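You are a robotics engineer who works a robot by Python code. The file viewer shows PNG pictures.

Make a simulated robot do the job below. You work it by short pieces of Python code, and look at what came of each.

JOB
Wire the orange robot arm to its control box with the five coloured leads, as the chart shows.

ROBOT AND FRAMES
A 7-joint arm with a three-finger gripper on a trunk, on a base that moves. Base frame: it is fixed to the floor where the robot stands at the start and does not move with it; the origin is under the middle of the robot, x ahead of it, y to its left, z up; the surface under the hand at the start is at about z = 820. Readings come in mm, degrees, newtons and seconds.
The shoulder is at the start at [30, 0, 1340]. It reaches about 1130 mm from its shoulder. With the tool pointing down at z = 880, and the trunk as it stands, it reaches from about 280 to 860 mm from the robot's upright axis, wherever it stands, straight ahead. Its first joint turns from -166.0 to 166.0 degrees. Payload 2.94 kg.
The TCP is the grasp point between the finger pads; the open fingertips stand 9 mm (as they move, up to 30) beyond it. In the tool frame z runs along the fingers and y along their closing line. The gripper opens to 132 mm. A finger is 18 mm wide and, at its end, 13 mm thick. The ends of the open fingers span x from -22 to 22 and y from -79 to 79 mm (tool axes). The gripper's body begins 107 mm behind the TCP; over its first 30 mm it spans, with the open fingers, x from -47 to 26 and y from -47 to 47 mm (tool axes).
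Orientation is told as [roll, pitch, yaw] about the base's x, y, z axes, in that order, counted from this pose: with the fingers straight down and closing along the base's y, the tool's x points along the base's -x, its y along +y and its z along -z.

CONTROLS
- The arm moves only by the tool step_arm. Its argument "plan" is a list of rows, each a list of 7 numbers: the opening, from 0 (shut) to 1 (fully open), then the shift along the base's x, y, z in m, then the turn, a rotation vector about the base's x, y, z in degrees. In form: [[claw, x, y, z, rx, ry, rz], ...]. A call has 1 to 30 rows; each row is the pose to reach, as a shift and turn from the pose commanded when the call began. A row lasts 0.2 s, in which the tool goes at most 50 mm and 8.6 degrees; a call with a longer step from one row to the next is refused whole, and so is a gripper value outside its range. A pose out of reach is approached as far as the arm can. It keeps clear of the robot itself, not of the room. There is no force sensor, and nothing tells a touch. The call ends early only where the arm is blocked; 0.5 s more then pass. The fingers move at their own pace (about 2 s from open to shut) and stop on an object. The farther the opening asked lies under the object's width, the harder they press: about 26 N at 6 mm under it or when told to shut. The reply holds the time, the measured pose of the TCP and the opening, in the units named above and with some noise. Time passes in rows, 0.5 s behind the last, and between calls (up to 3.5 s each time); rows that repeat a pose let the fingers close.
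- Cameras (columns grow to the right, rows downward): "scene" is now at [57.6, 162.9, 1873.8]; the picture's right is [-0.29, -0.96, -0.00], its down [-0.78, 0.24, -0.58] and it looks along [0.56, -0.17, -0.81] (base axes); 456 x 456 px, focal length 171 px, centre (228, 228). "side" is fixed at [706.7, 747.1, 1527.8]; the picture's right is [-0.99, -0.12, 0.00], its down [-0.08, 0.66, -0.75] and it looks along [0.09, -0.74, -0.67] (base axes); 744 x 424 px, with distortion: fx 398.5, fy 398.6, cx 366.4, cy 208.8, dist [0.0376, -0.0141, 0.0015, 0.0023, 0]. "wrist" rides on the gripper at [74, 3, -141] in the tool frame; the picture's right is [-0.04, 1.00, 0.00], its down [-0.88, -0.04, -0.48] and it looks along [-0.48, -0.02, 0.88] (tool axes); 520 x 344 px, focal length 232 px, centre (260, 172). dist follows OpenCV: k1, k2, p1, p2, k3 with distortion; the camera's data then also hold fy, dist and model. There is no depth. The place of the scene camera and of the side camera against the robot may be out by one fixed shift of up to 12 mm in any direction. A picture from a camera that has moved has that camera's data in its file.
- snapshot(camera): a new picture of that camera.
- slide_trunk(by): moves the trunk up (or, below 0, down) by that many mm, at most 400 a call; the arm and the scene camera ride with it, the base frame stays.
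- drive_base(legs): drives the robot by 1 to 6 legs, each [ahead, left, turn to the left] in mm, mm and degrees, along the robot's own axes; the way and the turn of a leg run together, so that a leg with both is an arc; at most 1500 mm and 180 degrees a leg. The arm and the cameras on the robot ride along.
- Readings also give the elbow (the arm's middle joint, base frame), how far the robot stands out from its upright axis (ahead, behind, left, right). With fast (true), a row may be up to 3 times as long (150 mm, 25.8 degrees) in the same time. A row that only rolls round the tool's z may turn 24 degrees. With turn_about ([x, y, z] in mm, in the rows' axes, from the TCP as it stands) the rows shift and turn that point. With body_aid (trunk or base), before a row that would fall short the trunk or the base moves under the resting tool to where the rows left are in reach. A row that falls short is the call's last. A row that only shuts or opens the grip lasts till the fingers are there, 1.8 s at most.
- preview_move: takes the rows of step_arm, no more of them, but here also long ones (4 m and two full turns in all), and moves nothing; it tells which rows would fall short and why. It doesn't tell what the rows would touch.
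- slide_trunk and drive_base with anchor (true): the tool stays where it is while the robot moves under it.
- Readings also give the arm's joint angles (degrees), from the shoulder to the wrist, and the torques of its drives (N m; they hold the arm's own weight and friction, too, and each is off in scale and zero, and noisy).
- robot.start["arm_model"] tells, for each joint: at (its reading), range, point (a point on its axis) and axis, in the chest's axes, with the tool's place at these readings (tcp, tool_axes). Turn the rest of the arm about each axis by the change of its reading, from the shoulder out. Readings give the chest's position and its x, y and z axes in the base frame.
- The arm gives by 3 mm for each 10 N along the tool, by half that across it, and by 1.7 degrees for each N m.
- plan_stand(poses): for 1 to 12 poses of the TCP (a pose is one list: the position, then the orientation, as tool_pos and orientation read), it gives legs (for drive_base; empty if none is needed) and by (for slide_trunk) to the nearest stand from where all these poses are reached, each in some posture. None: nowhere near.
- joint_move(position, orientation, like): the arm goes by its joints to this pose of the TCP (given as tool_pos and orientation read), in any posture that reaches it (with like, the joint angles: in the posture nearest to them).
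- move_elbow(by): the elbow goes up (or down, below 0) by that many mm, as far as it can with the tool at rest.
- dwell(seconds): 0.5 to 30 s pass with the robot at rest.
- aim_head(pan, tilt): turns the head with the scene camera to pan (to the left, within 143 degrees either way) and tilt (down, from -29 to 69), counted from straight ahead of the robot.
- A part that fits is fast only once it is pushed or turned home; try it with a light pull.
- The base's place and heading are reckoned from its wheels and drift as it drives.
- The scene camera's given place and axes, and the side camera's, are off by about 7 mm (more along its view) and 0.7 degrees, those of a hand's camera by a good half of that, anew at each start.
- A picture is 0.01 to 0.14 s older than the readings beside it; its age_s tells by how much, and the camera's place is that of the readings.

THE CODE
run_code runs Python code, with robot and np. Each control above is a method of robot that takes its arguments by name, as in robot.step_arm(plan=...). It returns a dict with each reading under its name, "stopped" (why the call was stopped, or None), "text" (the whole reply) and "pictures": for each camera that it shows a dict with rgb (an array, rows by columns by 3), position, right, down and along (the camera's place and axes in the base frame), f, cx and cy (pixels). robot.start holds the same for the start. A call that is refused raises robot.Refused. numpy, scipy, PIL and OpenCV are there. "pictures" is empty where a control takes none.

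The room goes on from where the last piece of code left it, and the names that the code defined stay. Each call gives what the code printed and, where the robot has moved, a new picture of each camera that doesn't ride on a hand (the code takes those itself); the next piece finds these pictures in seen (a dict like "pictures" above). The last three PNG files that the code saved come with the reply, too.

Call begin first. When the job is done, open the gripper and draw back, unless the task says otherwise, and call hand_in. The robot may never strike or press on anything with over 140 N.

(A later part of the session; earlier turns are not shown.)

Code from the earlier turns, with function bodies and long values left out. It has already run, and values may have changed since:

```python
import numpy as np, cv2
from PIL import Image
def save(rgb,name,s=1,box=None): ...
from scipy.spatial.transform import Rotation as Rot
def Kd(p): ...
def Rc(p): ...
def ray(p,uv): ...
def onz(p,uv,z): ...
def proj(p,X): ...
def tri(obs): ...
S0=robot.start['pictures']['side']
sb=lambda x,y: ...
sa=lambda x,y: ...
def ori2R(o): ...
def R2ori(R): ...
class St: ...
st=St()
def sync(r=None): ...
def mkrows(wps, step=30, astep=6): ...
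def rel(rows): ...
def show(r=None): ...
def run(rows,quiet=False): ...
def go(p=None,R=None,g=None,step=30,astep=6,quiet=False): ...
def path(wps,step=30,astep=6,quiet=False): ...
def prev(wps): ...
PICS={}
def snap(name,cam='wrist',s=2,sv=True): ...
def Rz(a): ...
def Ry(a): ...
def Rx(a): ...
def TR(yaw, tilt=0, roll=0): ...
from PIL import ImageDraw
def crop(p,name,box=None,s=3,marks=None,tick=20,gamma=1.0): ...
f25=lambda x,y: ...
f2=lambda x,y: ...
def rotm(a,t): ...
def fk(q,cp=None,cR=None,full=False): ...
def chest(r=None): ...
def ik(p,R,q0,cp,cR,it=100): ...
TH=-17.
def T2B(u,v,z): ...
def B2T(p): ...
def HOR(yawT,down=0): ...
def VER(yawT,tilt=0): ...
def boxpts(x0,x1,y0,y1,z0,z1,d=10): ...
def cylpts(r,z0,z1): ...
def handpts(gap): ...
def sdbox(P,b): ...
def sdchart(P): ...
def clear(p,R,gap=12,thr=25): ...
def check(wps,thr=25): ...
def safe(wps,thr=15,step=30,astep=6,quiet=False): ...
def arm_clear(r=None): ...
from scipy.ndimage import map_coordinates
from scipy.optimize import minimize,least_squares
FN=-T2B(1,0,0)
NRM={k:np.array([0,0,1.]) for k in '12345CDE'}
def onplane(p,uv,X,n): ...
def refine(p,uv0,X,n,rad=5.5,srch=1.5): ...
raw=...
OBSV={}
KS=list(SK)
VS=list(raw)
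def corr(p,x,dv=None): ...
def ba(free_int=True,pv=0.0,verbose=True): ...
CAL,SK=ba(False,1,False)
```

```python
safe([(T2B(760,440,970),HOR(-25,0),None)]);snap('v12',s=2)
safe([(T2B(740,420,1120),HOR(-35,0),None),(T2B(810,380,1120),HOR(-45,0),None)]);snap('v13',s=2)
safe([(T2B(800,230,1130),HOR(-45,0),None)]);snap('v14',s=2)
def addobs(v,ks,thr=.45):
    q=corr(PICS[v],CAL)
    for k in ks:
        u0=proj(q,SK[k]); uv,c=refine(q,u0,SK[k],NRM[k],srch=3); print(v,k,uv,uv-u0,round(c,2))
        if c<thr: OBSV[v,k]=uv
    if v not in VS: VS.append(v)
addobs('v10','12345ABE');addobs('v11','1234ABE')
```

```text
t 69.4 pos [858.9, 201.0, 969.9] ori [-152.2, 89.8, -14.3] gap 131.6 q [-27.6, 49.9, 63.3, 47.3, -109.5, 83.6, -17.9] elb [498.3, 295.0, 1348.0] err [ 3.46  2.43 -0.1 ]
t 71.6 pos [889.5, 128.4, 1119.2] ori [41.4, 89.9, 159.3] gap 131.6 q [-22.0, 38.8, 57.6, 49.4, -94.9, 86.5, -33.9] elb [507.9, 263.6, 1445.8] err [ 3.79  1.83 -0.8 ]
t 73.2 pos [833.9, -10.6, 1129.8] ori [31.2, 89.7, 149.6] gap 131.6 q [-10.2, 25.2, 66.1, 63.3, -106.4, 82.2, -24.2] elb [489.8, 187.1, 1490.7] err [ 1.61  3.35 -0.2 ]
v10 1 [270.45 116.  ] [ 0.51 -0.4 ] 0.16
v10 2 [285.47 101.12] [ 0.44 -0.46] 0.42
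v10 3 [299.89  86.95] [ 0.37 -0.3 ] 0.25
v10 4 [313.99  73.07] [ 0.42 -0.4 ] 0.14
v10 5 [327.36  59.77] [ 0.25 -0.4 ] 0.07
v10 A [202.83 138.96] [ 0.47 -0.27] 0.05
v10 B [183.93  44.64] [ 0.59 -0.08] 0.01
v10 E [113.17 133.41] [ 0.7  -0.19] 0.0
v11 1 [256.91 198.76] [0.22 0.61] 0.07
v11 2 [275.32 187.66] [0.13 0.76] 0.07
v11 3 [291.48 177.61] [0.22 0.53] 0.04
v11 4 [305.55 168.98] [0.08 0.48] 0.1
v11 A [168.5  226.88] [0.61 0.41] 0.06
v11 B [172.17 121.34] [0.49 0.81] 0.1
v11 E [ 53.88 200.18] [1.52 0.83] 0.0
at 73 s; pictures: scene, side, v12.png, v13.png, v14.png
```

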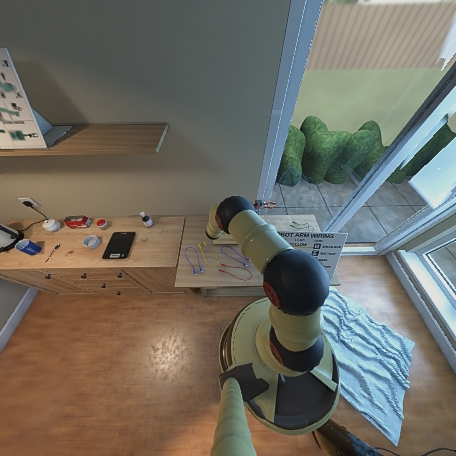

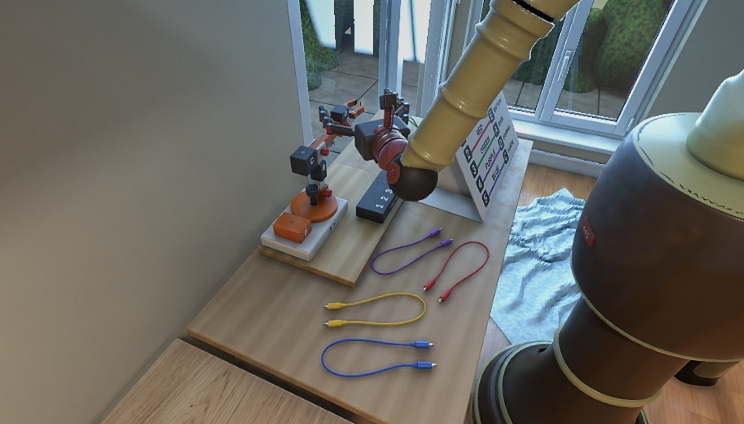

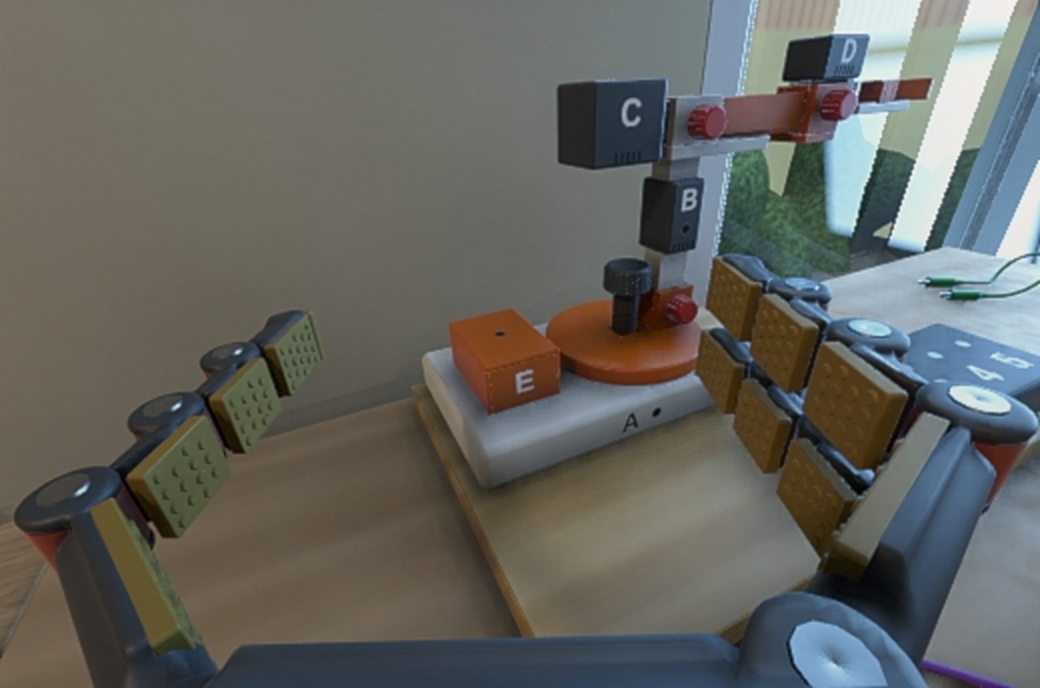

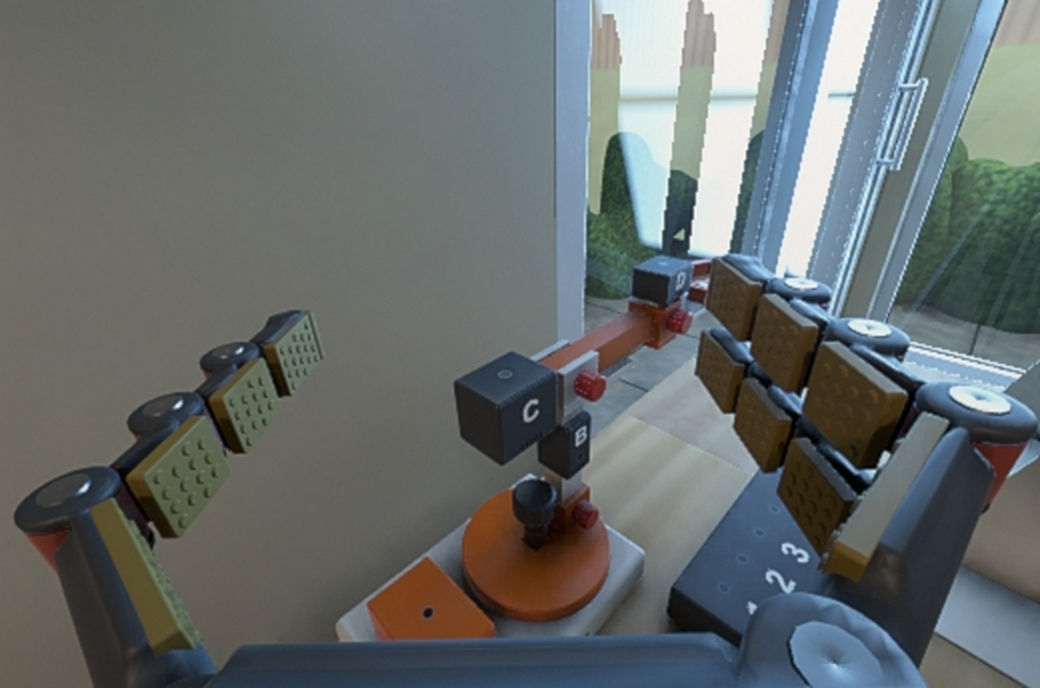

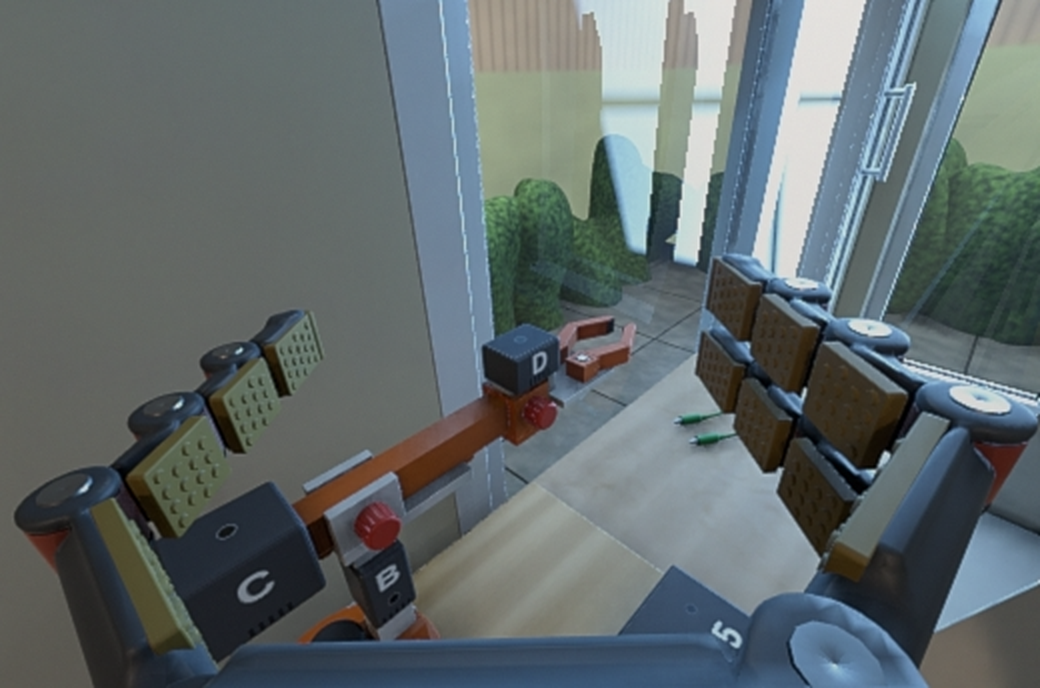

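```python
addobs('v12','ABE45');addobs('v13','CDE123');addobs('v14','CDB5')
ba(True,.6,False)
CAL,SK=ba(False,.6)
A=[];b=[];rs=[]
for v in VS:
    p=PICS[v]; R=ori2R(p['r']['orientation']); A.append(np.c_[R,np.eye(3)]); b.append(p['position']-p['r']['tool_pos']); rs.append(R.T@Rc(p))
s=np.linalg.lstsq(np.vstack(A),np.concatenate(b),rcond=None)[0];print(s,(np.vstack(A)@s-np.concatenate(b)).std())
RCT=Rot.from_matrix(rs).mean().as_matrix(); TCT=s[:3]
for v in VS:
    p=PICS[v]; R=Rc(p)@RCT.T; t=p['position']-R@TCT; print(v,t-p['cmd'][0],t-p['r']['tool_pos'],Rot.from_matrix(R@p['cmd'][1].T).as_rotvec(degrees=True))
```

```text
v12 A [327.83 205.88] [-0.37  0.71] 0.06
v12 B [342.4  114.06] [-0.39  0.66] 0.03
v12 E [249.54 166.49] [-0.46  0.68] 0.0
v12 4 [466.88 177.08] [-0.4   0.66] 0.02
v12 5 [480.99 171.43] [-0.04  0.64] 0.01
v13 C [252.12 186.69] [-0.24  1.53] 0.25
v13 D [331.39 131.31] [-0.12  1.11] 0.04
v13 E [213.53 305.91] [-0.74  1.58] 0.0
v13 1 [361.54 293.49] [-0.24  1.48] 0.13
v13 2 [370.85 278.9 ] [-0.34  1.35] 0.08
v13 3 [379.26 265.97] [-0.26  1.38] 0.26
v14 C [112.84 265.33] [-1.14  2.58] 0.05
v14 D [259.73 169.11] [-0.79  1.91] 0.33
v14 B [196.53 298.86] [-1.39  2.05] 0.02
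v14 5 [345.02 303.89] [-1.18  1.79] 0.12
rms px 0.05724352807025899 x [ 4.45  0.41  6.4  -0.17 -0.09  0.05  0.29 -0.59 -0.09  0.02] sd [0.33 0.31 0.74 0.08 0.05 0.06 0.21 0.3  0.38 0.12]
rms px 0.0605040665540291 x [ 4.89  0.31  7.07 -0.21 -0.04  0.1   0.   -0.   -0.    0.  ] sd [0.26 0.26 0.53 0.04 0.04 0.06 0.   0.   0.   0.  ]
1 [764.33 235.34 872.36]
2 [764.25 203.4  872.38]
3 [764.25 171.48 872.43]
4 [764.2  139.54 872.4 ]
5 [764.15 107.58 872.27]
A [819.79 321.18 853.91]
B [868.83 268.22 953.22]
C [ 885.26  321.07 1041.81]
D [ 884.88  146.63 1062.26]
E [885.15 398.94 901.57]
[[ 0.37 -0.03 -0.8   0.04 -0.04 -0.02]
 [-0.22  0.33  0.26  0.    0.01 -0.01]
 [ 0.    0.37  0.49 -0.04  0.02  0.04]
 [ 0.31 -0.22  0.08  0.01 -0.03 -0.01]
 [-1.15 -0.08 -0.17 -0.02 -0.02  0.01]
 [ 0.38  0.22 -0.12 -0.    0.    0.01]
 [ 0.15 -0.35  0.04 -0.03  0.01  0.01]
 [ 0.22 -0.33 -0.19 -0.02 -0.01 -0.01]
 [ 0.44 -0.47 -0.51 -0.02 -0.02 -0.05]
 [ 0.26  0.95 -0.05  0.05 -0.02 -0.02]
 [-0.18  1.13  0.32  0.02 -0.01  0.04]
 [-0.34 -0.24 -0.32  0.01  0.02 -0.01]
 [-0.03 -0.45  0.12 -0.04  0.01  0.  ]
 [-0.52 -0.41  0.86 -0.07  0.04 -0.01]]
[  74.06    3.08 -141.29   -0.41   -1.13   -2.26] 0.8248311358342307
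v1 [ 2.76  1.65 -3.97] [-1.52 -1.2  -0.97] [-0.14  0.32 -0.13]
v2 [ 2.28  1.54 -4.13] [-1.05 -0.8  -2.83] [0.31 0.04 0.1 ]
v3 [ 2.41  0.74 -4.41] [-0.12 -1.88 -2.11] [ 0.21  0.2  -0.  ]
v4 [ 1.55  1.95 -3.67] [-1.19 -0.57 -2.07] [-0.08  0.24  0.06]
v5 [ 3.59  3.02 -5.24] [ 1.16 -0.66 -1.14] [-0.03  0.25  0.11]
v6 [ 1.25  2.04 -3.16] [-0.22 -1.51 -3.36] [-0.19  0.04 -0.1 ]
v7 [ 1.47  1.91 -3.95] [-1.46 -1.52 -3.15] [0.   0.09 0.18]
v8 [ 2.31  3.33 -3.3 ] [-1.99 -0.36 -1.7 ] [ 0.12 -0.14 -0.14]
v9 [ 0.57  3.48 -2.57] [ 0.48 -0.76 -2.27] [ 0.17  0.17 -0.07]
v10 [ 2.75  1.97 -1.93] [-0.51 -2.78 -2.43] [ 0.12 -0.06 -0.16]
v11 [ 3.4   1.68 -3.64] [ 0.7  -2.75 -1.84] [-0.17 -0.12 -0.19]
v12 [ 2.74  3.02 -2.46] [-0.73  0.6  -2.36] [-0.01 -0.2   0.04]
v13 [ 3.52  2.15 -3.91] [-0.28  0.33 -3.11] [ 0.07  0.24 -0.05]
v14 [ 1.94  2.38 -3.24] [ 0.33 -0.97 -3.04] [0.28 0.24 0.23]
at 73 s; pictures: none, as the robot has not moved
```

```python
st.p=st.p+np.array([2.3,2.2,-3.5])
def toolpose(p):
    R=Rc(p)@RCT.T; return p['position']-R@TCT,R
def cam(name): 
    p=PICS[name] if isinstance(name,str) else name
    return corr(p,CAL)
def camT(p):
    q=cam(p); t,R=toolpose(PICS[p] if isinstance(p,str) else p); M=R.T@Rc(q)
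    q.update(position=R.T@(q['position']-t),right=M[:,0],down=M[:,1],along=M[:,2]); return q
CT=camT('v14');print(CT['position'],Rc(CT).T)
def sync(r=None):
    p=robot.snapshot(camera='wrist')['pictures']['wrist']; st.p,st.R=toolpose(p)
def show(r=None):
    r=r or st.r; p=robot.snapshot(camera='wrist')['pictures']['wrist']; t,R=toolpose(p)
    print('t',r['time_s'],'T',B2T(t),'errT',B2T(t-st.p),'rot',B2T(Rot.from_matrix(R@st.R.T).as_rotvec(degrees=True)),'gap',r['finger_gap'],'q',np.round(r['joint angles']).astype(int))
for n,uv in [('b1',(761,145)),('b2',(805,127))]: pass
b1=tri([(cam('v8'),f2(525,502)),(S0,sb(547,914))]);print(b1)
for v,uv in [('v8',(525,502)),('v8',(517,521))]: print(B2T(onz(cam(v),f2(*uv),826)))
safe([(T2B(700,380,1130),HOR(-45,0),None),(T2B(600,480,1050),VER(150,0),None),(T2B(530,540,930),VER(190,0),40/132)])
snap('p1',s=2.5)
```

```text
[  70.22    7.81 -135.21] [[-0.05  1.   -0.  ]
 [-0.88 -0.04 -0.48]
 [-0.48 -0.02  0.88]]
(array([654.6 , 340.29, 827.75]), array([3.69, 3.69]))
[529.   519.42 826.  ]
[515.67 554.57 826.  ]
t 79.5 T [525.97 539.28 929.66] errT [-4.03 -0.72 -0.34] rot [-0.09  0.11  0.  ] gap 39.6 q [ -26   24   48   82    0   25 -148]
at 80 s; pictures: scene, side, p1.png
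```

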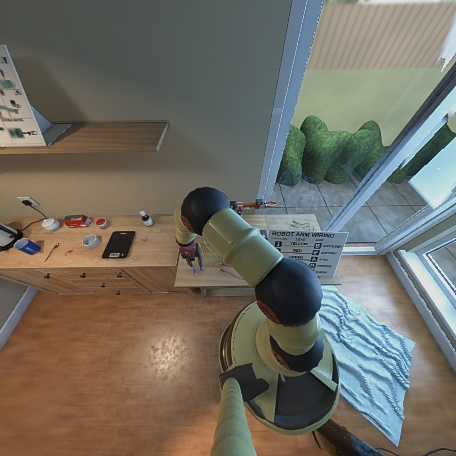

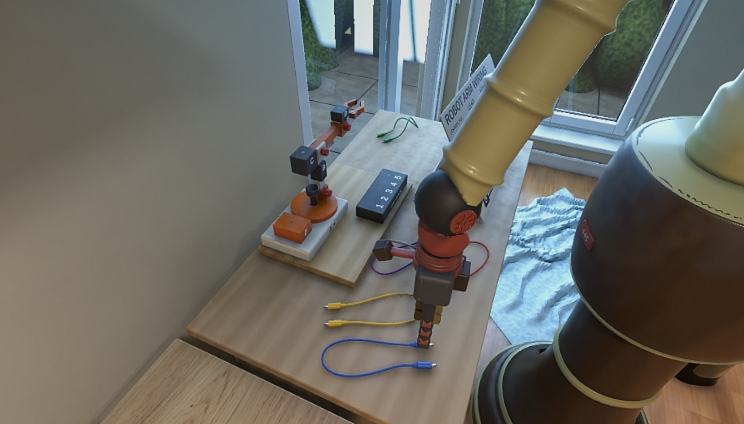

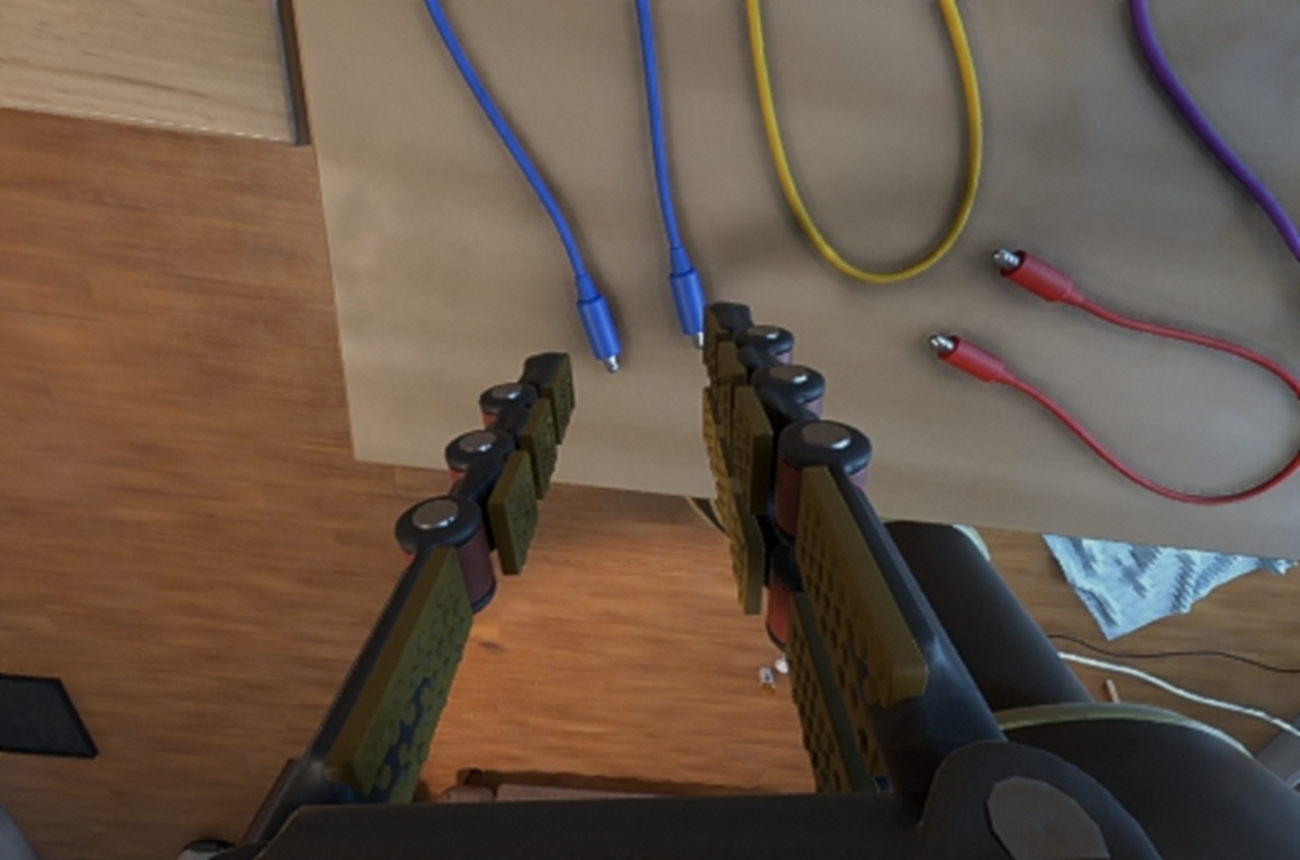

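```python
safe([(T2B(520,535,885),VER(190,0),1.0)]);p=snap('p2',sv=False);crop(p,'p2',(190,90,330,210),7,tick=10)
safe([(T2B(540,535,885),VER(100,0),1.0)]);p=snap('p3',sv=False);crop(p,'p3',(190,70,330,210),7,tick=10)
crop(PICS['p1'],'p1',(200,70,340,190),7,tick=10)
```

```text
t 80.9 T [517.35 532.14 882.73] errT [-2.65 -2.86 -2.27] rot [-0.27  0.05  0.12] gap 114.4 q [ -26   28   50   80    0   21 -147]
t 84.5 T [538.15 534.43 884.98] errT [-1.85 -0.57 -0.02] rot [-0.42  0.04 -0.08] gap 132.0 q [-24  30  49  78   0  23 -58]
at 84 s; pictures: scene, side, p2.png, p3.png, p1.png
```

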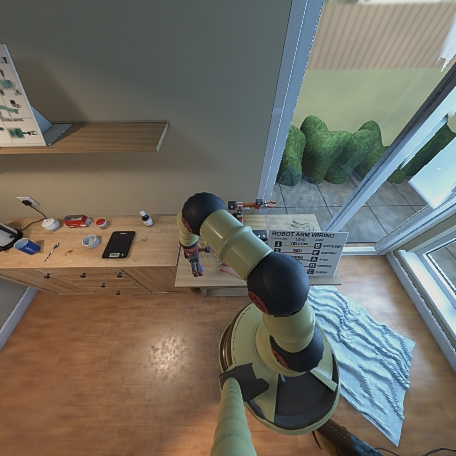

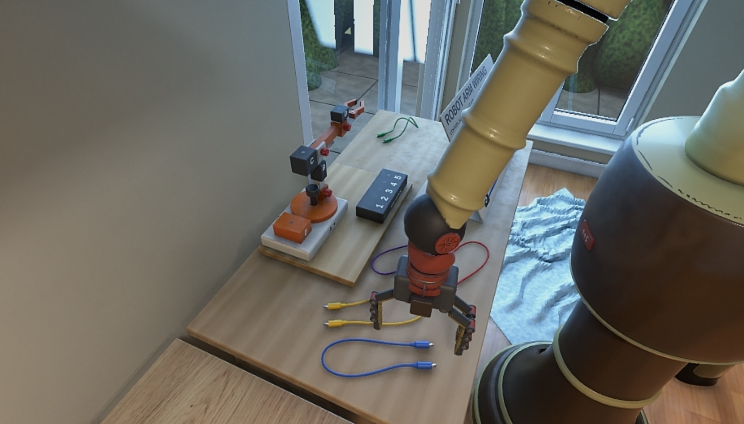

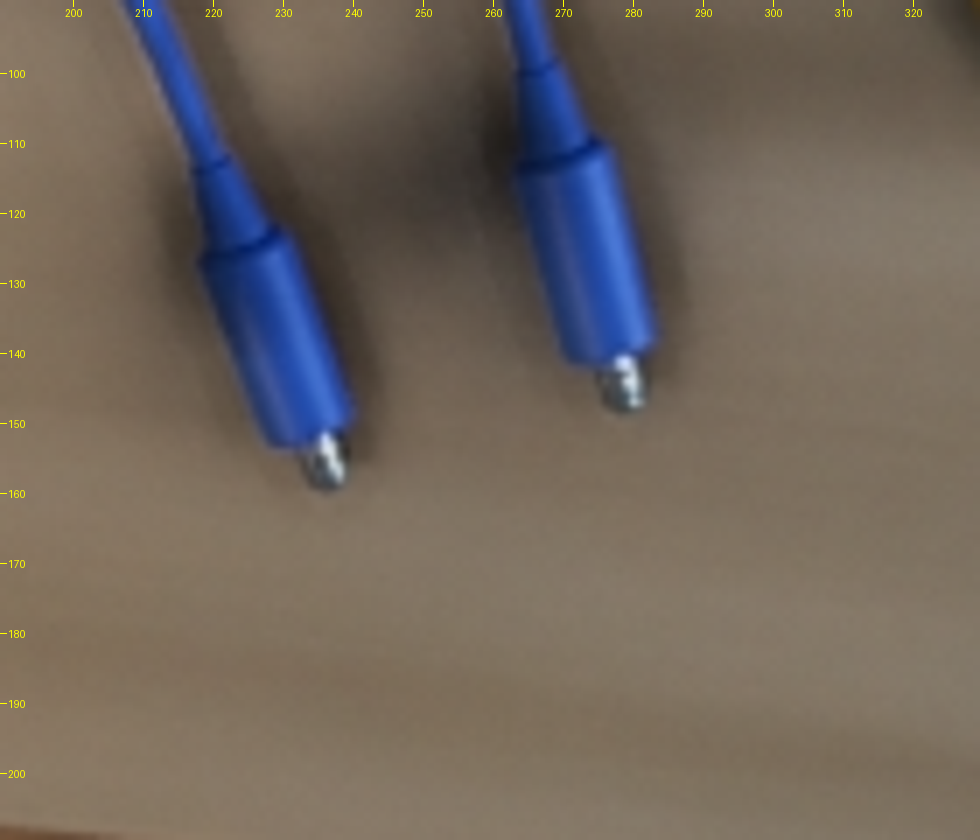

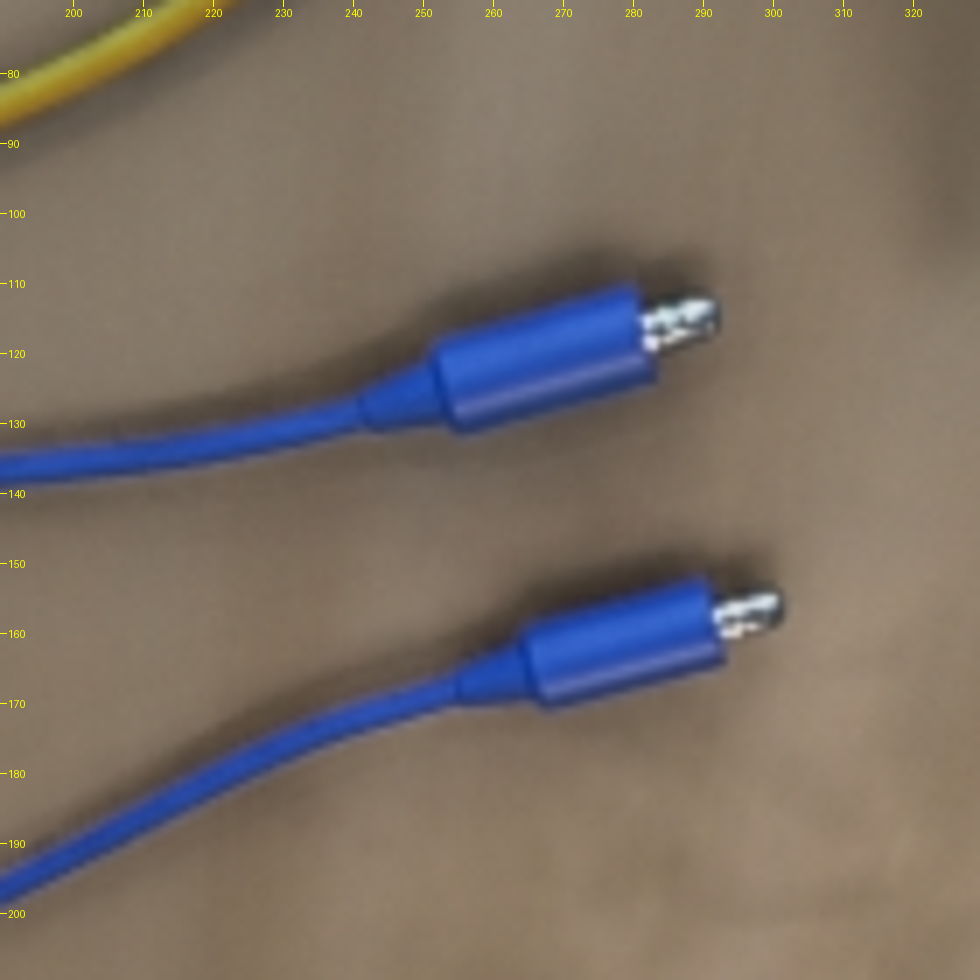

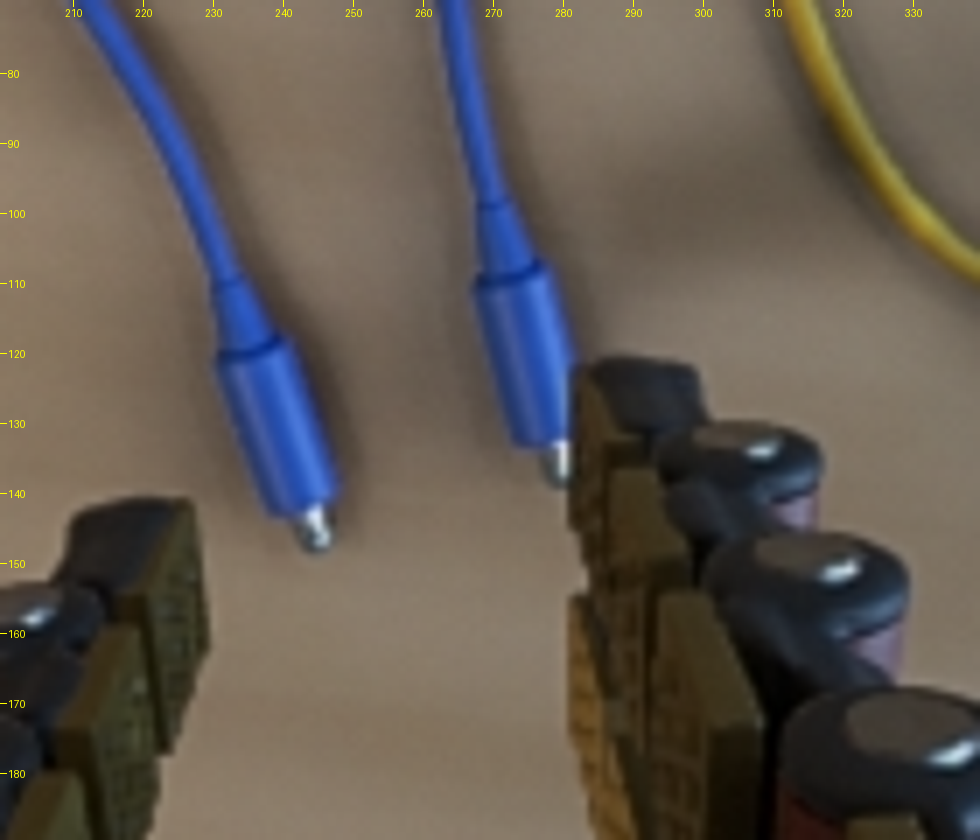

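```python
PL=dict(r=6.,L=26.,pin=9.5,rp=2.6,c0=4.,c1=2.4,cl=10.)
def circ(c,d,r,n=28):
    a=np.cross(d,[.31,.2,.93]);a/=np.linalg.norm(a);b=np.cross(d,a);t=np.linspace(0,2*np.pi,n,endpoint=False)
    return c+r*(np.cos(t)[:,None]*a+np.sin(t)[:,None]*b)
def hull(q,P):
    uv=proj(q,P); idx=cv2.convexHull(uv.astype(np.float32),returnPoints=False)[:,0]; return uv[idx]
def parts(q,F,d,pl=None):
    pl=pl or PL  # F: centre of the body's front face, d: pin direction
    body=hull(q,np.vstack([circ(F,d,pl['r']-.4),circ(F-d*.4,d,pl['r']),circ(F-d*(pl['L']-.4),d,pl['r']),circ(F-d*pl['L'],d,pl['r']-.4)]))
    cone=hull(q,np.vstack([circ(F-d*pl['L'],d,pl['c0']),circ(F-d*(pl['L']+pl['cl']),d,pl['c1'])]))
    rp=pl['rp'];pin=hull(q,np.vstack([circ(F,d,rp)]+[circ(F+d*(pl['pin']-rp+rp*np.sin(a)),d,rp*np.cos(a)) for a in (0,.5,1.,1.4)]))
    return body,cone,pin
def sdpoly(H,G):
    e=np.roll(H,-1,0)-H; l=np.linalg.norm(e,axis=1);m=l>1e-4;H=H[m];e=e[m]/l[m,None]
    n=np.c_[e[:,1],-e[:,0]]
    if ((H.mean(0)-H)*n).sum()>0: n=-n
    return ((G@n.T)-(H*n).sum(1)).max(1)
def chroma(rgb,col):
    R,G,B=[rgb[...,i].astype(float) for i in range(3)];S=(R+G+B)/3+25
    return {'blue':(B-(R+G)/2),'purple':((R+B)/2-G+.3*(B-R)),'green':(G-(R+B)/2),'red':(R-(G+B)/2),'yellow':((R+G)/2-B)}[col]/S
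def alpha(p,col,q,F,d):
    b,c,pin=parts(q,F,d);allp=np.vstack([b,c,pin]);x0,y0=np.maximum(np.floor(allp.min(0)-7),0).astype(int);x1,y1=np.minimum(np.ceil(allp.max(0)+7),[519,343]).astype(int)
    G=np.stack(np.meshgrid(np.arange(x0,x1+1),np.arange(y0,y1+1)),-1).reshape(-1,2)
    s=np.minimum(sdpoly(b,G),sdpoly(c,G)); ch=chroma(p['rgb'],col)[G[:,1],G[:,0]]
    e0=proj(q,F-d*(PL['L']+PL['cl']-3));e1=proj(q,F);t=(e1-e0)/np.linalg.norm(e1-e0)
    m=(s<5)&((G-e0)@t>0)
    fg=np.percentile(ch[s<-1],60);bg=np.percentile(ch[m&(s>2)],40)
    return G[m].astype(float),np.clip(((ch[m]-bg)/(fg-bg)-.15)/.6,0,1)
def dirv(yaw,el): return np.array([np.cos(np.radians(el))*np.cos(np.radians(yaw)),np.cos(np.radians(el))*np.sin(np.radians(yaw)),np.sin(np.radians(el))])
def cover(q,F,d,G,pl=None):
    b,c,pin=parts(q,F,d,pl);s=np.minimum(sdpoly(b,G),sdpoly(c,G));return 1/(1+np.exp(np.clip(s/.4,-30,30)))
def fitplug(names,col,F0,yaw0,zsd=.3,elsd=1.,shape=False,z0=None,el0=0):
    qs=[cam(n) for n in names];x=np.r_[F0,yaw0,el0,PL['r'],PL['L']];z0=F0[2] if z0 is None else z0
    for it in range(3):
        dat=[alpha(PICS[n],col,q,x[:3],dirv(x[3],x[4])) for n,q in zip(names,qs)]
        def res(x):
            pl=dict(PL,r=x[5],L=x[6]);d=dirv(x[3],x[4])
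            return np.concatenate([(cover(q,x[:3],d,G,pl)-a)/.3 for q,(G,a) in zip(qs,dat)]+[[(x[2]-z0)/zsd*3,(x[4]-el0)/elsd*3,(x[5]-PL['r'])*(.1 if shape else 300),(x[6]-PL['L'])*(.1 if shape else 300)]])
        s=least_squares(res,x,diff_step=None,x_scale=1,jac='2-point',max_nfev=25);x=s.x
    print('plug T',B2T(x[:3]),'yawT',round(x[3]-TH,1),'el',round(x[4],1),'r,L',x[5:],'rms',np.sqrt((s.fun**2).mean()).round(2))
    return x[:3],dirv(x[3],x[4])
def overlay(p,q,F,d,name=None,s=7,half=45,extra=None,gamma=1.0,c=None):
    c=proj(q,F-d*10) if c is None else c;box=tuple(int(round(v)) for v in (c[0]-half,c[1]-half,c[0]+half,c[1]+half))
    im=crop(p,None,box,s,tick=10,marks=extra,gamma=gamma);D=ImageDraw.Draw(im)
    for H in parts(q,F,d):
        P=(H-box[:2]+.5)*s-.5;D.line([tuple(v) for v in np.vstack([P,P[:1]])],fill=(255,255,255),width=1)
    if name: im.save(name+'.png')
    return im
def hcat(ims,name):
    W=sum(i.width for i in ims);o=Image.new('RGB',(W,max(i.height for i in ims)));x=0
    for i in ims:o.paste(i,(x,0));x+=i.width
    o.save(name+'.png')
def guess(name,uvF,uvB,z=826):
    a=onz(cam(name),uvF,z);b=onz(cam(name),uvB,z);return a,np.degrees(np.arctan2(*(a-b)[1::-1]))
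F,y=guess('p3',(281.7,117),(253,125));F1,d1=fitplug(['p2','p3'],'blue',F,y,zsd=30,elsd=20,shape=True)
F,y=guess('p3',(291.7,158),(265,165));F2,d2=fitplug(['p1','p2','p3'],'blue',F,y,zsd=30,elsd=20,shape=True)
hcat([overlay(PICS[n],cam(n),F1,d1,half=35) for n in ['p2','p3']],'o1');hcat([overlay(PICS[n],cam(n),F2,d2,half=35) for n in ['p1','p2','p3']],'o2')
for n,uv,xx in [('p1',(226.5,141.2),9),('p1',(281.5,122),22),('g1',f2(492,283),9),('g1',f2(525,248),22),('v1',f2(313,312),9),('v1',f2(712,258),22)]:
    print(n,onplane(CT,uv,np.array([xx,0,0]),np.array([1.,0,0])))
```

```text
plug T [518.93 512.71 828.9 ] yawT -157.2 el -5.3 r,L [ 6.03 25.51] rms 0.36
plug T [503.12 549.4  826.34] yawT -158.9 el -8.6 r,L [ 6.07 25.86] rms 0.46
p1 [  9.   -19.93  27.26]
p1 [22.   20.94 26.33]
g1 [ 9.   -5.45 25.44]
g1 [22.    7.23 24.19]
v1 [  9.   -64.24   5.67]
v1 [22.   65.56  4.84]
at 84 s; pictures: o1.png, o2.png
```

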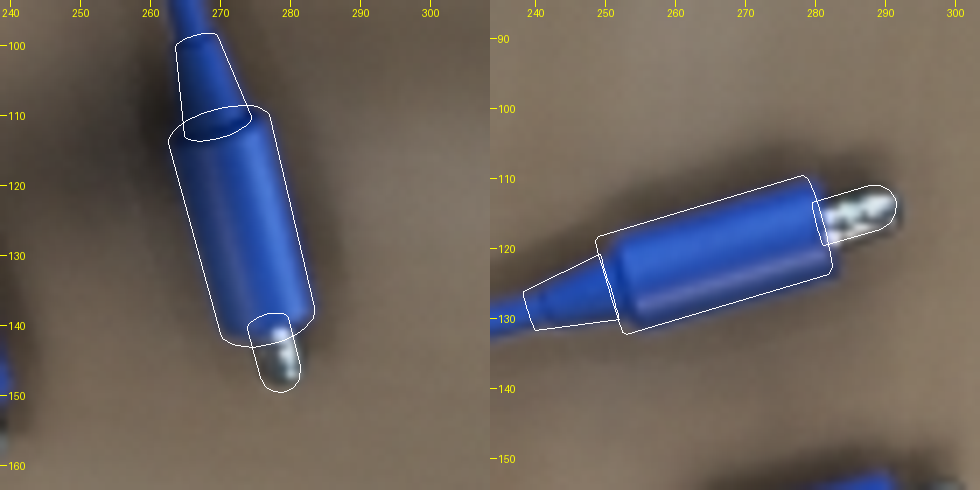

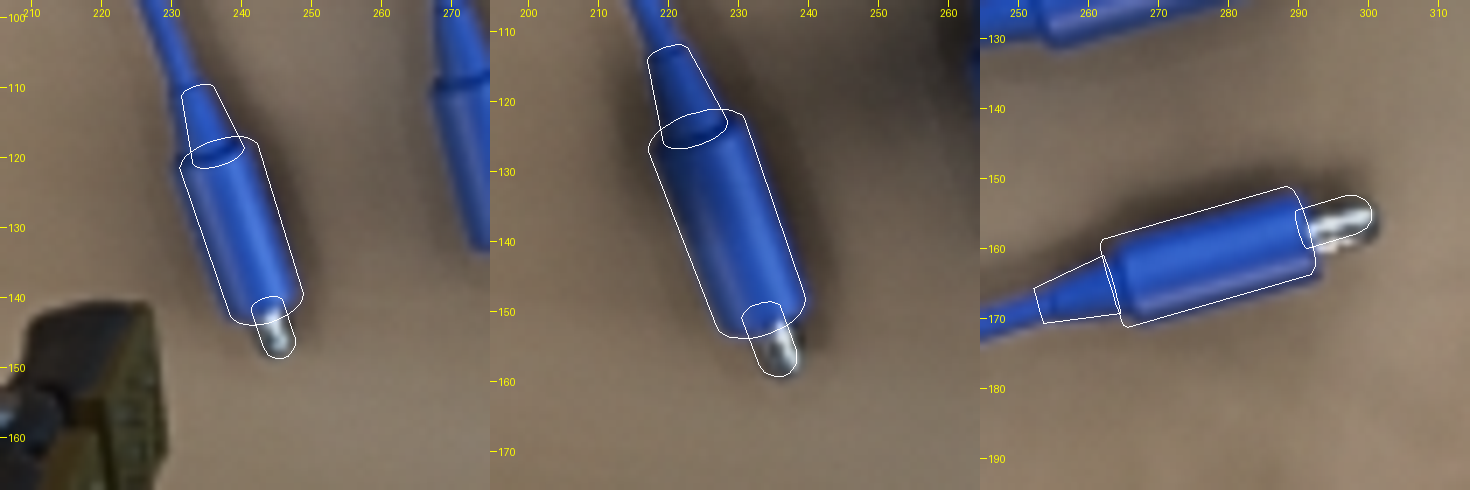

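```python
for n in ['p1','p2','p3']:
    fitplug([n],'blue',np.r_[F2[:2],826],-175,zsd=.01,elsd=.01,shape=True)
for n in ['p2','p3']:
    fitplug([n],'blue',np.r_[F1[:2],826],-175,zsd=.01,elsd=.01,shape=True)
for i in range(3):
    st.r=robot.dwell(seconds=0.5);show()
p=snap('p3b',sv=False)
F1,d1=fitplug(['p3b'],'blue',np.r_[F1[:2],826],-175,zsd=.01,elsd=.01,shape=True)
safe([(T2B(520,515,885),VER(202,0),1.0)])
for i in range(3):
    st.r=robot.dwell(seconds=0.5);show();p=snap('p4',sv=False);fitplug(['p4'],'blue',np.r_[F1[:2],826],-175,zsd=.01,elsd=.01,shape=True)
```

```text
plug T [503.12 549.98 826.  ] yawT -156.4 el -0.0 r,L [ 6.37 26.13] rms 0.24
plug T [502.73 548.47 826.  ] yawT -156.2 el -0.0 r,L [ 6.13 25.81] rms 0.22
plug T [501.71 549.7  826.  ] yawT -156.1 el -0.0 r,L [ 6.04 26.28] rms 0.27
plug T [518.52 512.16 826.  ] yawT -156.2 el -0.0 r,L [ 6.21 25.94] rms 0.23
plug T [517.52 513.43 826.  ] yawT -156.7 el -0.0 r,L [ 6.1  26.07] rms 0.25
t 85.0 T [539.17 535.58 885.37] errT [-0.83  0.58  0.37] rot [-0.27  0.05  0.05] gap 132.0 q [-24  30  49  78   0  23 -58]
t 85.5 T [539.27 535.5  885.37] errT [-0.73  0.5   0.37] rot [-0.27  0.05  0.06] gap 132.0 q [-24  30  49  78   0  23 -58]
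t 86.0 T [539.27 535.5  885.37] errT [-0.73  0.5   0.37] rot [-0.27  0.05  0.06] gap 132.0 q [-24  30  49  78   0  23 -58]
plug T [518.59 514.09 826.  ] yawT -156.7 el -0.0 r,L [ 6.1  26.11] rms 0.25
t 89.7 T [518.6 514.7 883.4] errT [-1.4 -0.3 -1.6] rot [-0.09 -0.05  0.45] gap 132.0 q [ -24   28   50   82    0   20 -161]
t 90.2 T [518.37 514.59 883.36] errT [-1.63 -0.41 -1.64] rot [ 0.   -0.04  0.19] gap 132.0 q [ -24   28   50   82    0   20 -161]
plug T [519.14 513.13 826.  ] yawT -157.0 el -0.0 r,L [ 6.23 25.51] rms 0.24
t 90.7 T [518.46 514.55 883.27] errT [-1.54 -0.45 -1.73] rot [ 0.   -0.03  0.16] gap 132.0 q [ -24   28   50   82    0   20 -161]
plug T [519.21 513.08 826.  ] yawT -156.9 el -0.0 r,L [ 6.23 25.53] rms 0.24
t 91.2 T [518.46 514.56 883.27] errT [-1.54 -0.44 -1.73] rot [ 0.   -0.03  0.15] gap 132.0 q [ -24   28   50   82    0   20 -161]
plug T [519.22 513.08 826.  ] yawT -156.9 el -0.0 r,L [ 6.23 25.54] rms 0.25
at 91 s; pictures: scene, side
```

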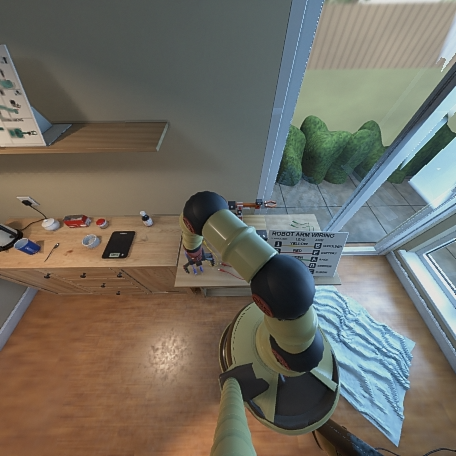

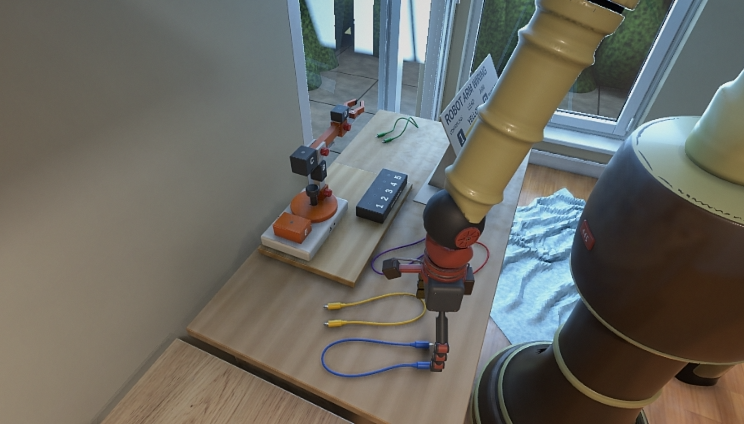

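```python
def settle(t=1.0):
    st.r=robot.dwell(seconds=t)
def meas():
    return toolpose(robot.snapshot(camera='wrist')['pictures']['wrist'])
st.off=np.zeros(3)
def exact(p,R,g=None,tol=.5,n=3,step=20):
    p=np.array(p,float)
    go(p+st.off,R,g,step=step,quiet=True);settle()
    for i in range(n):
        t,Rm=meas();e=p-t
        if np.linalg.norm(e)<tol: break
        if np.linalg.norm(e)>8: print('big error',e);break
        st.off=st.off+e;go(p+st.off,R,g,quiet=True);settle(.7)
    t,Rm=meas();print('exact: T',B2T(t),'res',B2T(t-p),'off',B2T(st.off),'rot',B2T(Rot.from_matrix(Rm@R.T).as_rotvec(degrees=True)),'gap',st.r['finger_gap'])
F1=T2B(519,513.3,826);yw=-156.8;d1=dirv(yw+TH,0)
Rg=VER(yw,1.5);Pg=F1-23.5*d1
go(g=20/132,quiet=True);settle(1.5)
exact(np.r_[Pg[:2],862],Rg)
p=snap('k1',sv=False);overlay(p,cam(p),F1,d1,'k1',s=6,half=60)
for z in [856,853,851,850,849,848]:
    go(np.r_[Pg[:2],z]+st.off,quiet=True,step=5);settle(.7);t,_=meas();print(z,B2T(t),st.r['joint torques'],st.r['finger_gap'])
    if t[2]-z>1.2: break
p=snap('k2',sv=False);overlay(p,cam(p),F1,d1,'k2',s=6,half=60)
```

```text
exact: T [540.02 523.76 862.19] res [-0.58  1.2   0.19] off [0.63 0.48 1.53] rot [-0.01 -0.25 -0.01] gap 20.1
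856 [539.32 523.14 857.39] [0.9, -32.58, -19.62, -5.3, 0.02, -0.08, 0.07] 20.1
at 102 s; pictures: scene, side, k1.png, k2.png
```

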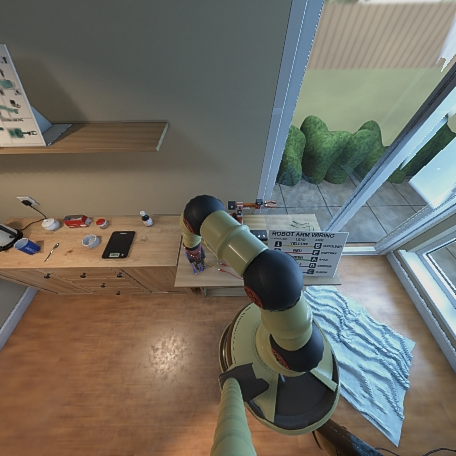

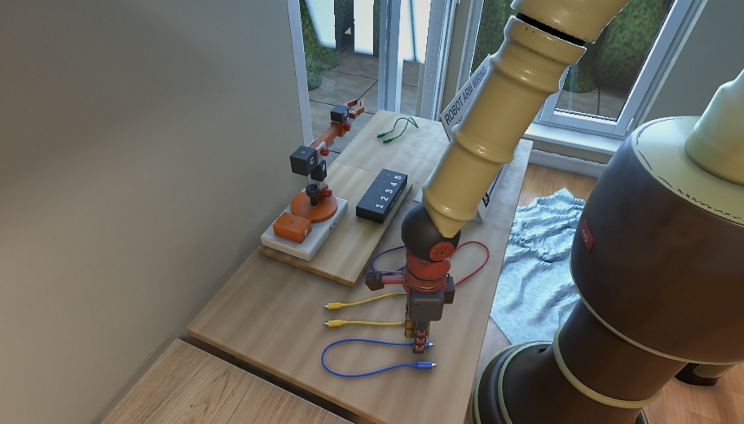

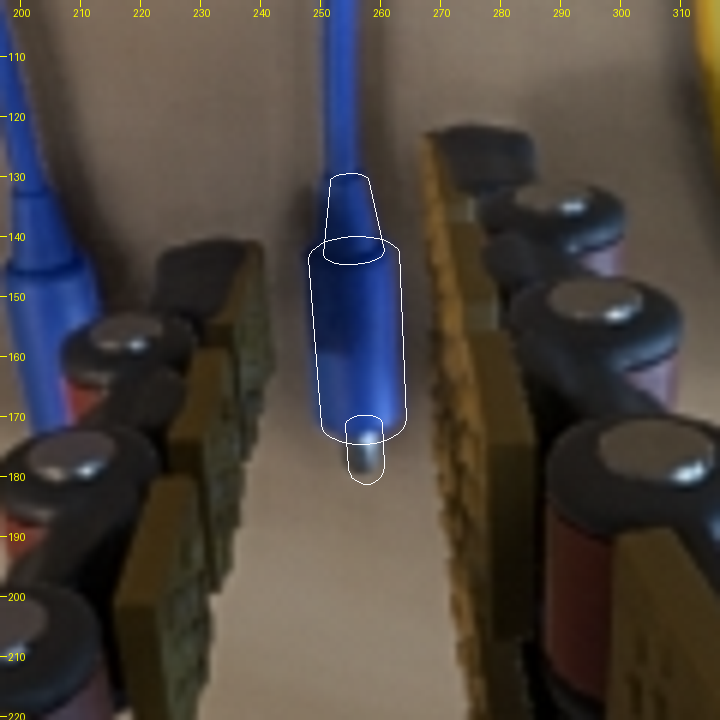

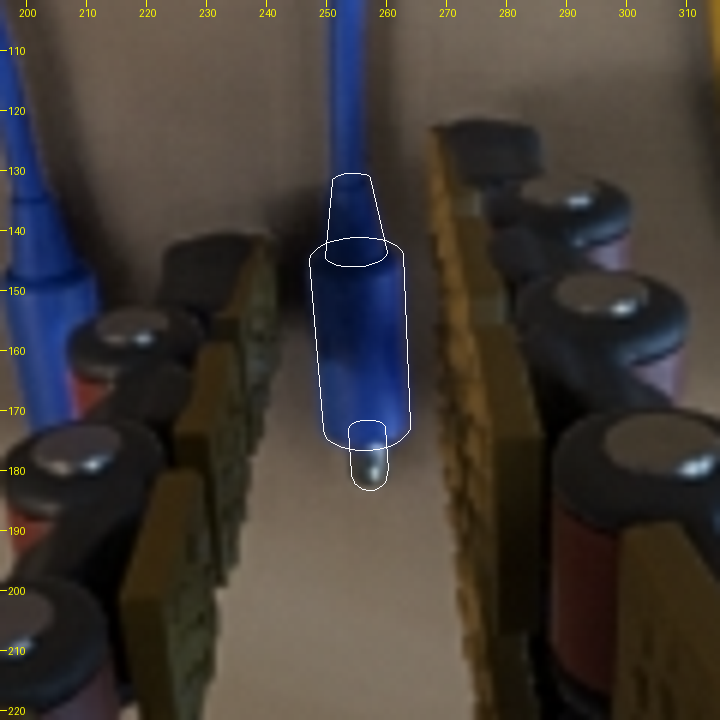

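```python
for z in [853,851,850,849,848,847,846,845]:
    go(np.r_[Pg[:2],z]+st.off,quiet=True,step=5);settle(.7);t,Rm=meas();print(z,B2T(t),B2T(Rot.from_matrix(Rm@Rg.T).as_rotvec(degrees=True)),st.r['joint torques'],st.r['finger_gap'])
    if t[2]-z>2.6: break
p=snap('k2',sv=False);overlay(p,cam(p),F1,d1,'k2',s=6,half=60)
```

```text
853 [540.18 522.39 853.11] [-0.01 -0.23 -0.11] [0.0, -32.17, -18.92, -5.72, -0.08, 0.02, 0.07] 20.1
851 [538.87 522.73 851.94] [ 0.02 -0.19 -0.05] [-0.34, -32.42, -19.36, -5.39, -0.04, 0.12, 0.07] 20.1
850 [540.46 522.81 851.18] [ 0.02 -0.17  0.04] [-0.22, -31.55, -19.48, -5.35, -0.1, 0.04, 0.0] 20.1
849 [539.25 521.74 850.12] [-0.02 -0.15  0.03] [0.07, -32.26, -18.97, -5.69, -0.03, 0.03, 0.04] 20.1
848 [540.81 521.58 848.88] [ 0.05 -0.15 -0.07] [-0.23, -32.33, -19.11, -5.34, 0.01, 0.05, 0.05] 20.1
847 [538.87 521.88 848.52] [-0.01 -0.23 -0.03] [-0.42, -32.77, -19.46, -5.68, -0.01, 0.0, 0.08] 20.1
846 [539.26 522.86 846.85] [-0.08 -0.23 -0.03] [0.08, -32.34, -19.19, -5.19, 0.03, 0.03, 0.08] 20.1
845 [539.17 522.97 846.72] [-0.12 -0.35 -0.04] [-0.86, -31.36, -18.61, -4.55, -0.11, -0.01, 0.13] 20.1
at 111 s; pictures: scene, side, k2.png
```

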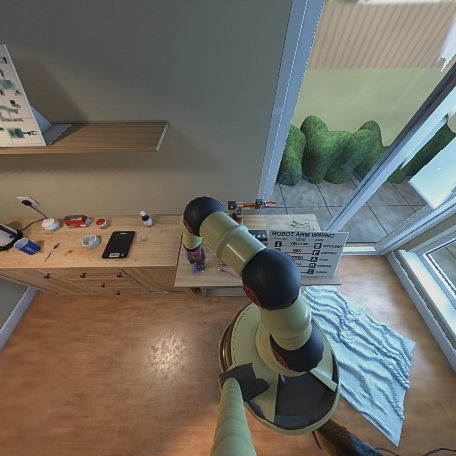

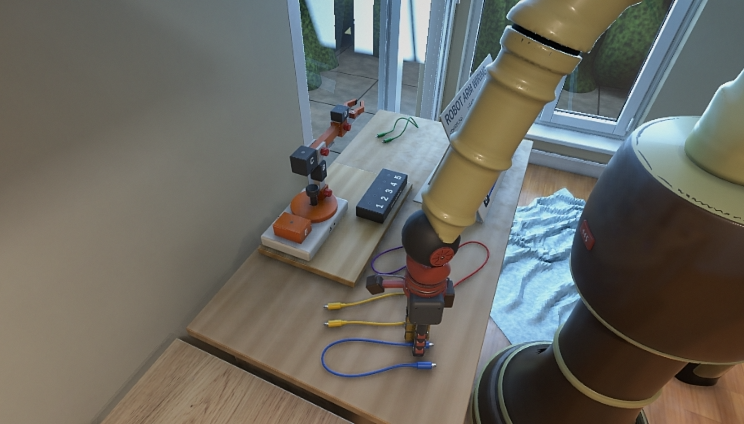

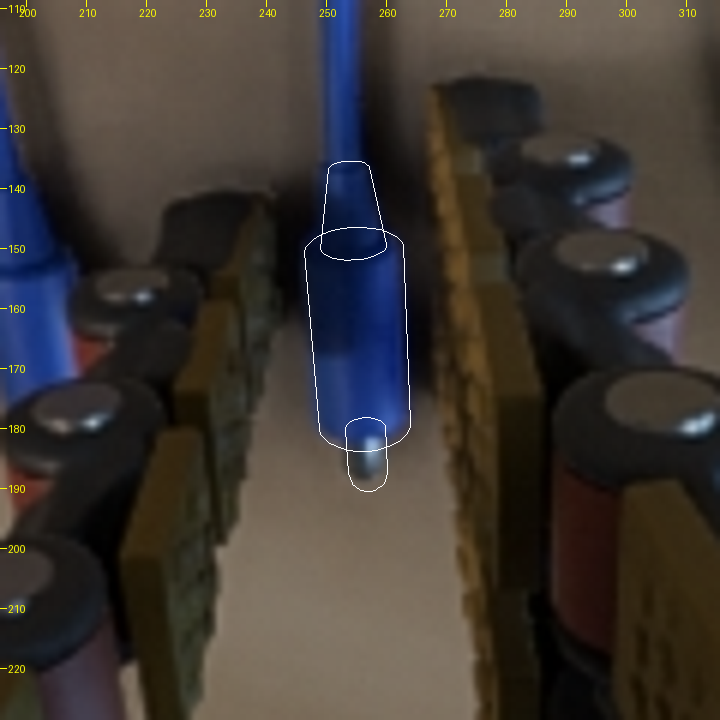

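```python
for z in [844,843]:
    go(np.r_[Pg[:2],z]+st.off,quiet=True,step=5);settle(.7);t,Rm=meas();print(z,B2T(t),B2T(Rot.from_matrix(Rm@Rg.T).as_rotvec(degrees=True)),st.r['joint torques'],st.r['finger_gap'])
go(np.r_[Pg[:2],845.5]+st.off,quiet=True);settle(.7);show()
go(g=5/132,quiet=True);settle(1.5);show()
p=snap('k3',sv=False);im1=overlay(p,cam(p),F1,d1,None,s=6,half=50)
t,Rm=toolpose(p);FH=Rm.T@(F1-t);dH=Rm.T@d1;print(FH,dH)
go(st.p+[0,0,40],step=10,quiet=True);settle();show()
p=snap('k4',sv=False);im2=overlay(p,CT,FH,dH,None,s=6,half=50);hcat([im1,im2],'k4')
```

```text
844 [539.99 522.3  847.54] [-0.13 -0.26 -0.02] [0.12, -29.69, -18.59, -5.86, -0.02, -0.61, 0.03] 20.1
843 [540.17 523.38 847.02] [-0.1  -0.42 -0.03] [-0.64, -28.82, -17.25, -5.17, 0.0, -0.48, 0.08] 20.1
t 114.5 T [539.85 523.29 847.  ] errT [-1.38  0.26 -0.03] rot [-0.07 -0.26  0.02] gap 20.1 q [ -23   35   49   76    1   21 -164]
t 117.0 T [540.   523.16 848.16] errT [-1.23  0.12  1.12] rot [-0.1  -0.15 -0.06] gap 12.0 q [ -23   35   49   76    1   21 -164]
[-22.64   0.75  22.72] [-1.    0.    0.02]
t 119.3 T [540.23 523.17 886.73] errT [-1.    0.13 -0.3 ] rot [-0.06 -0.23 -0.07] gap 12.0 q [ -23   30   48   79    1   24 -164]
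at 119 s; pictures: scene, side, k4.png
```

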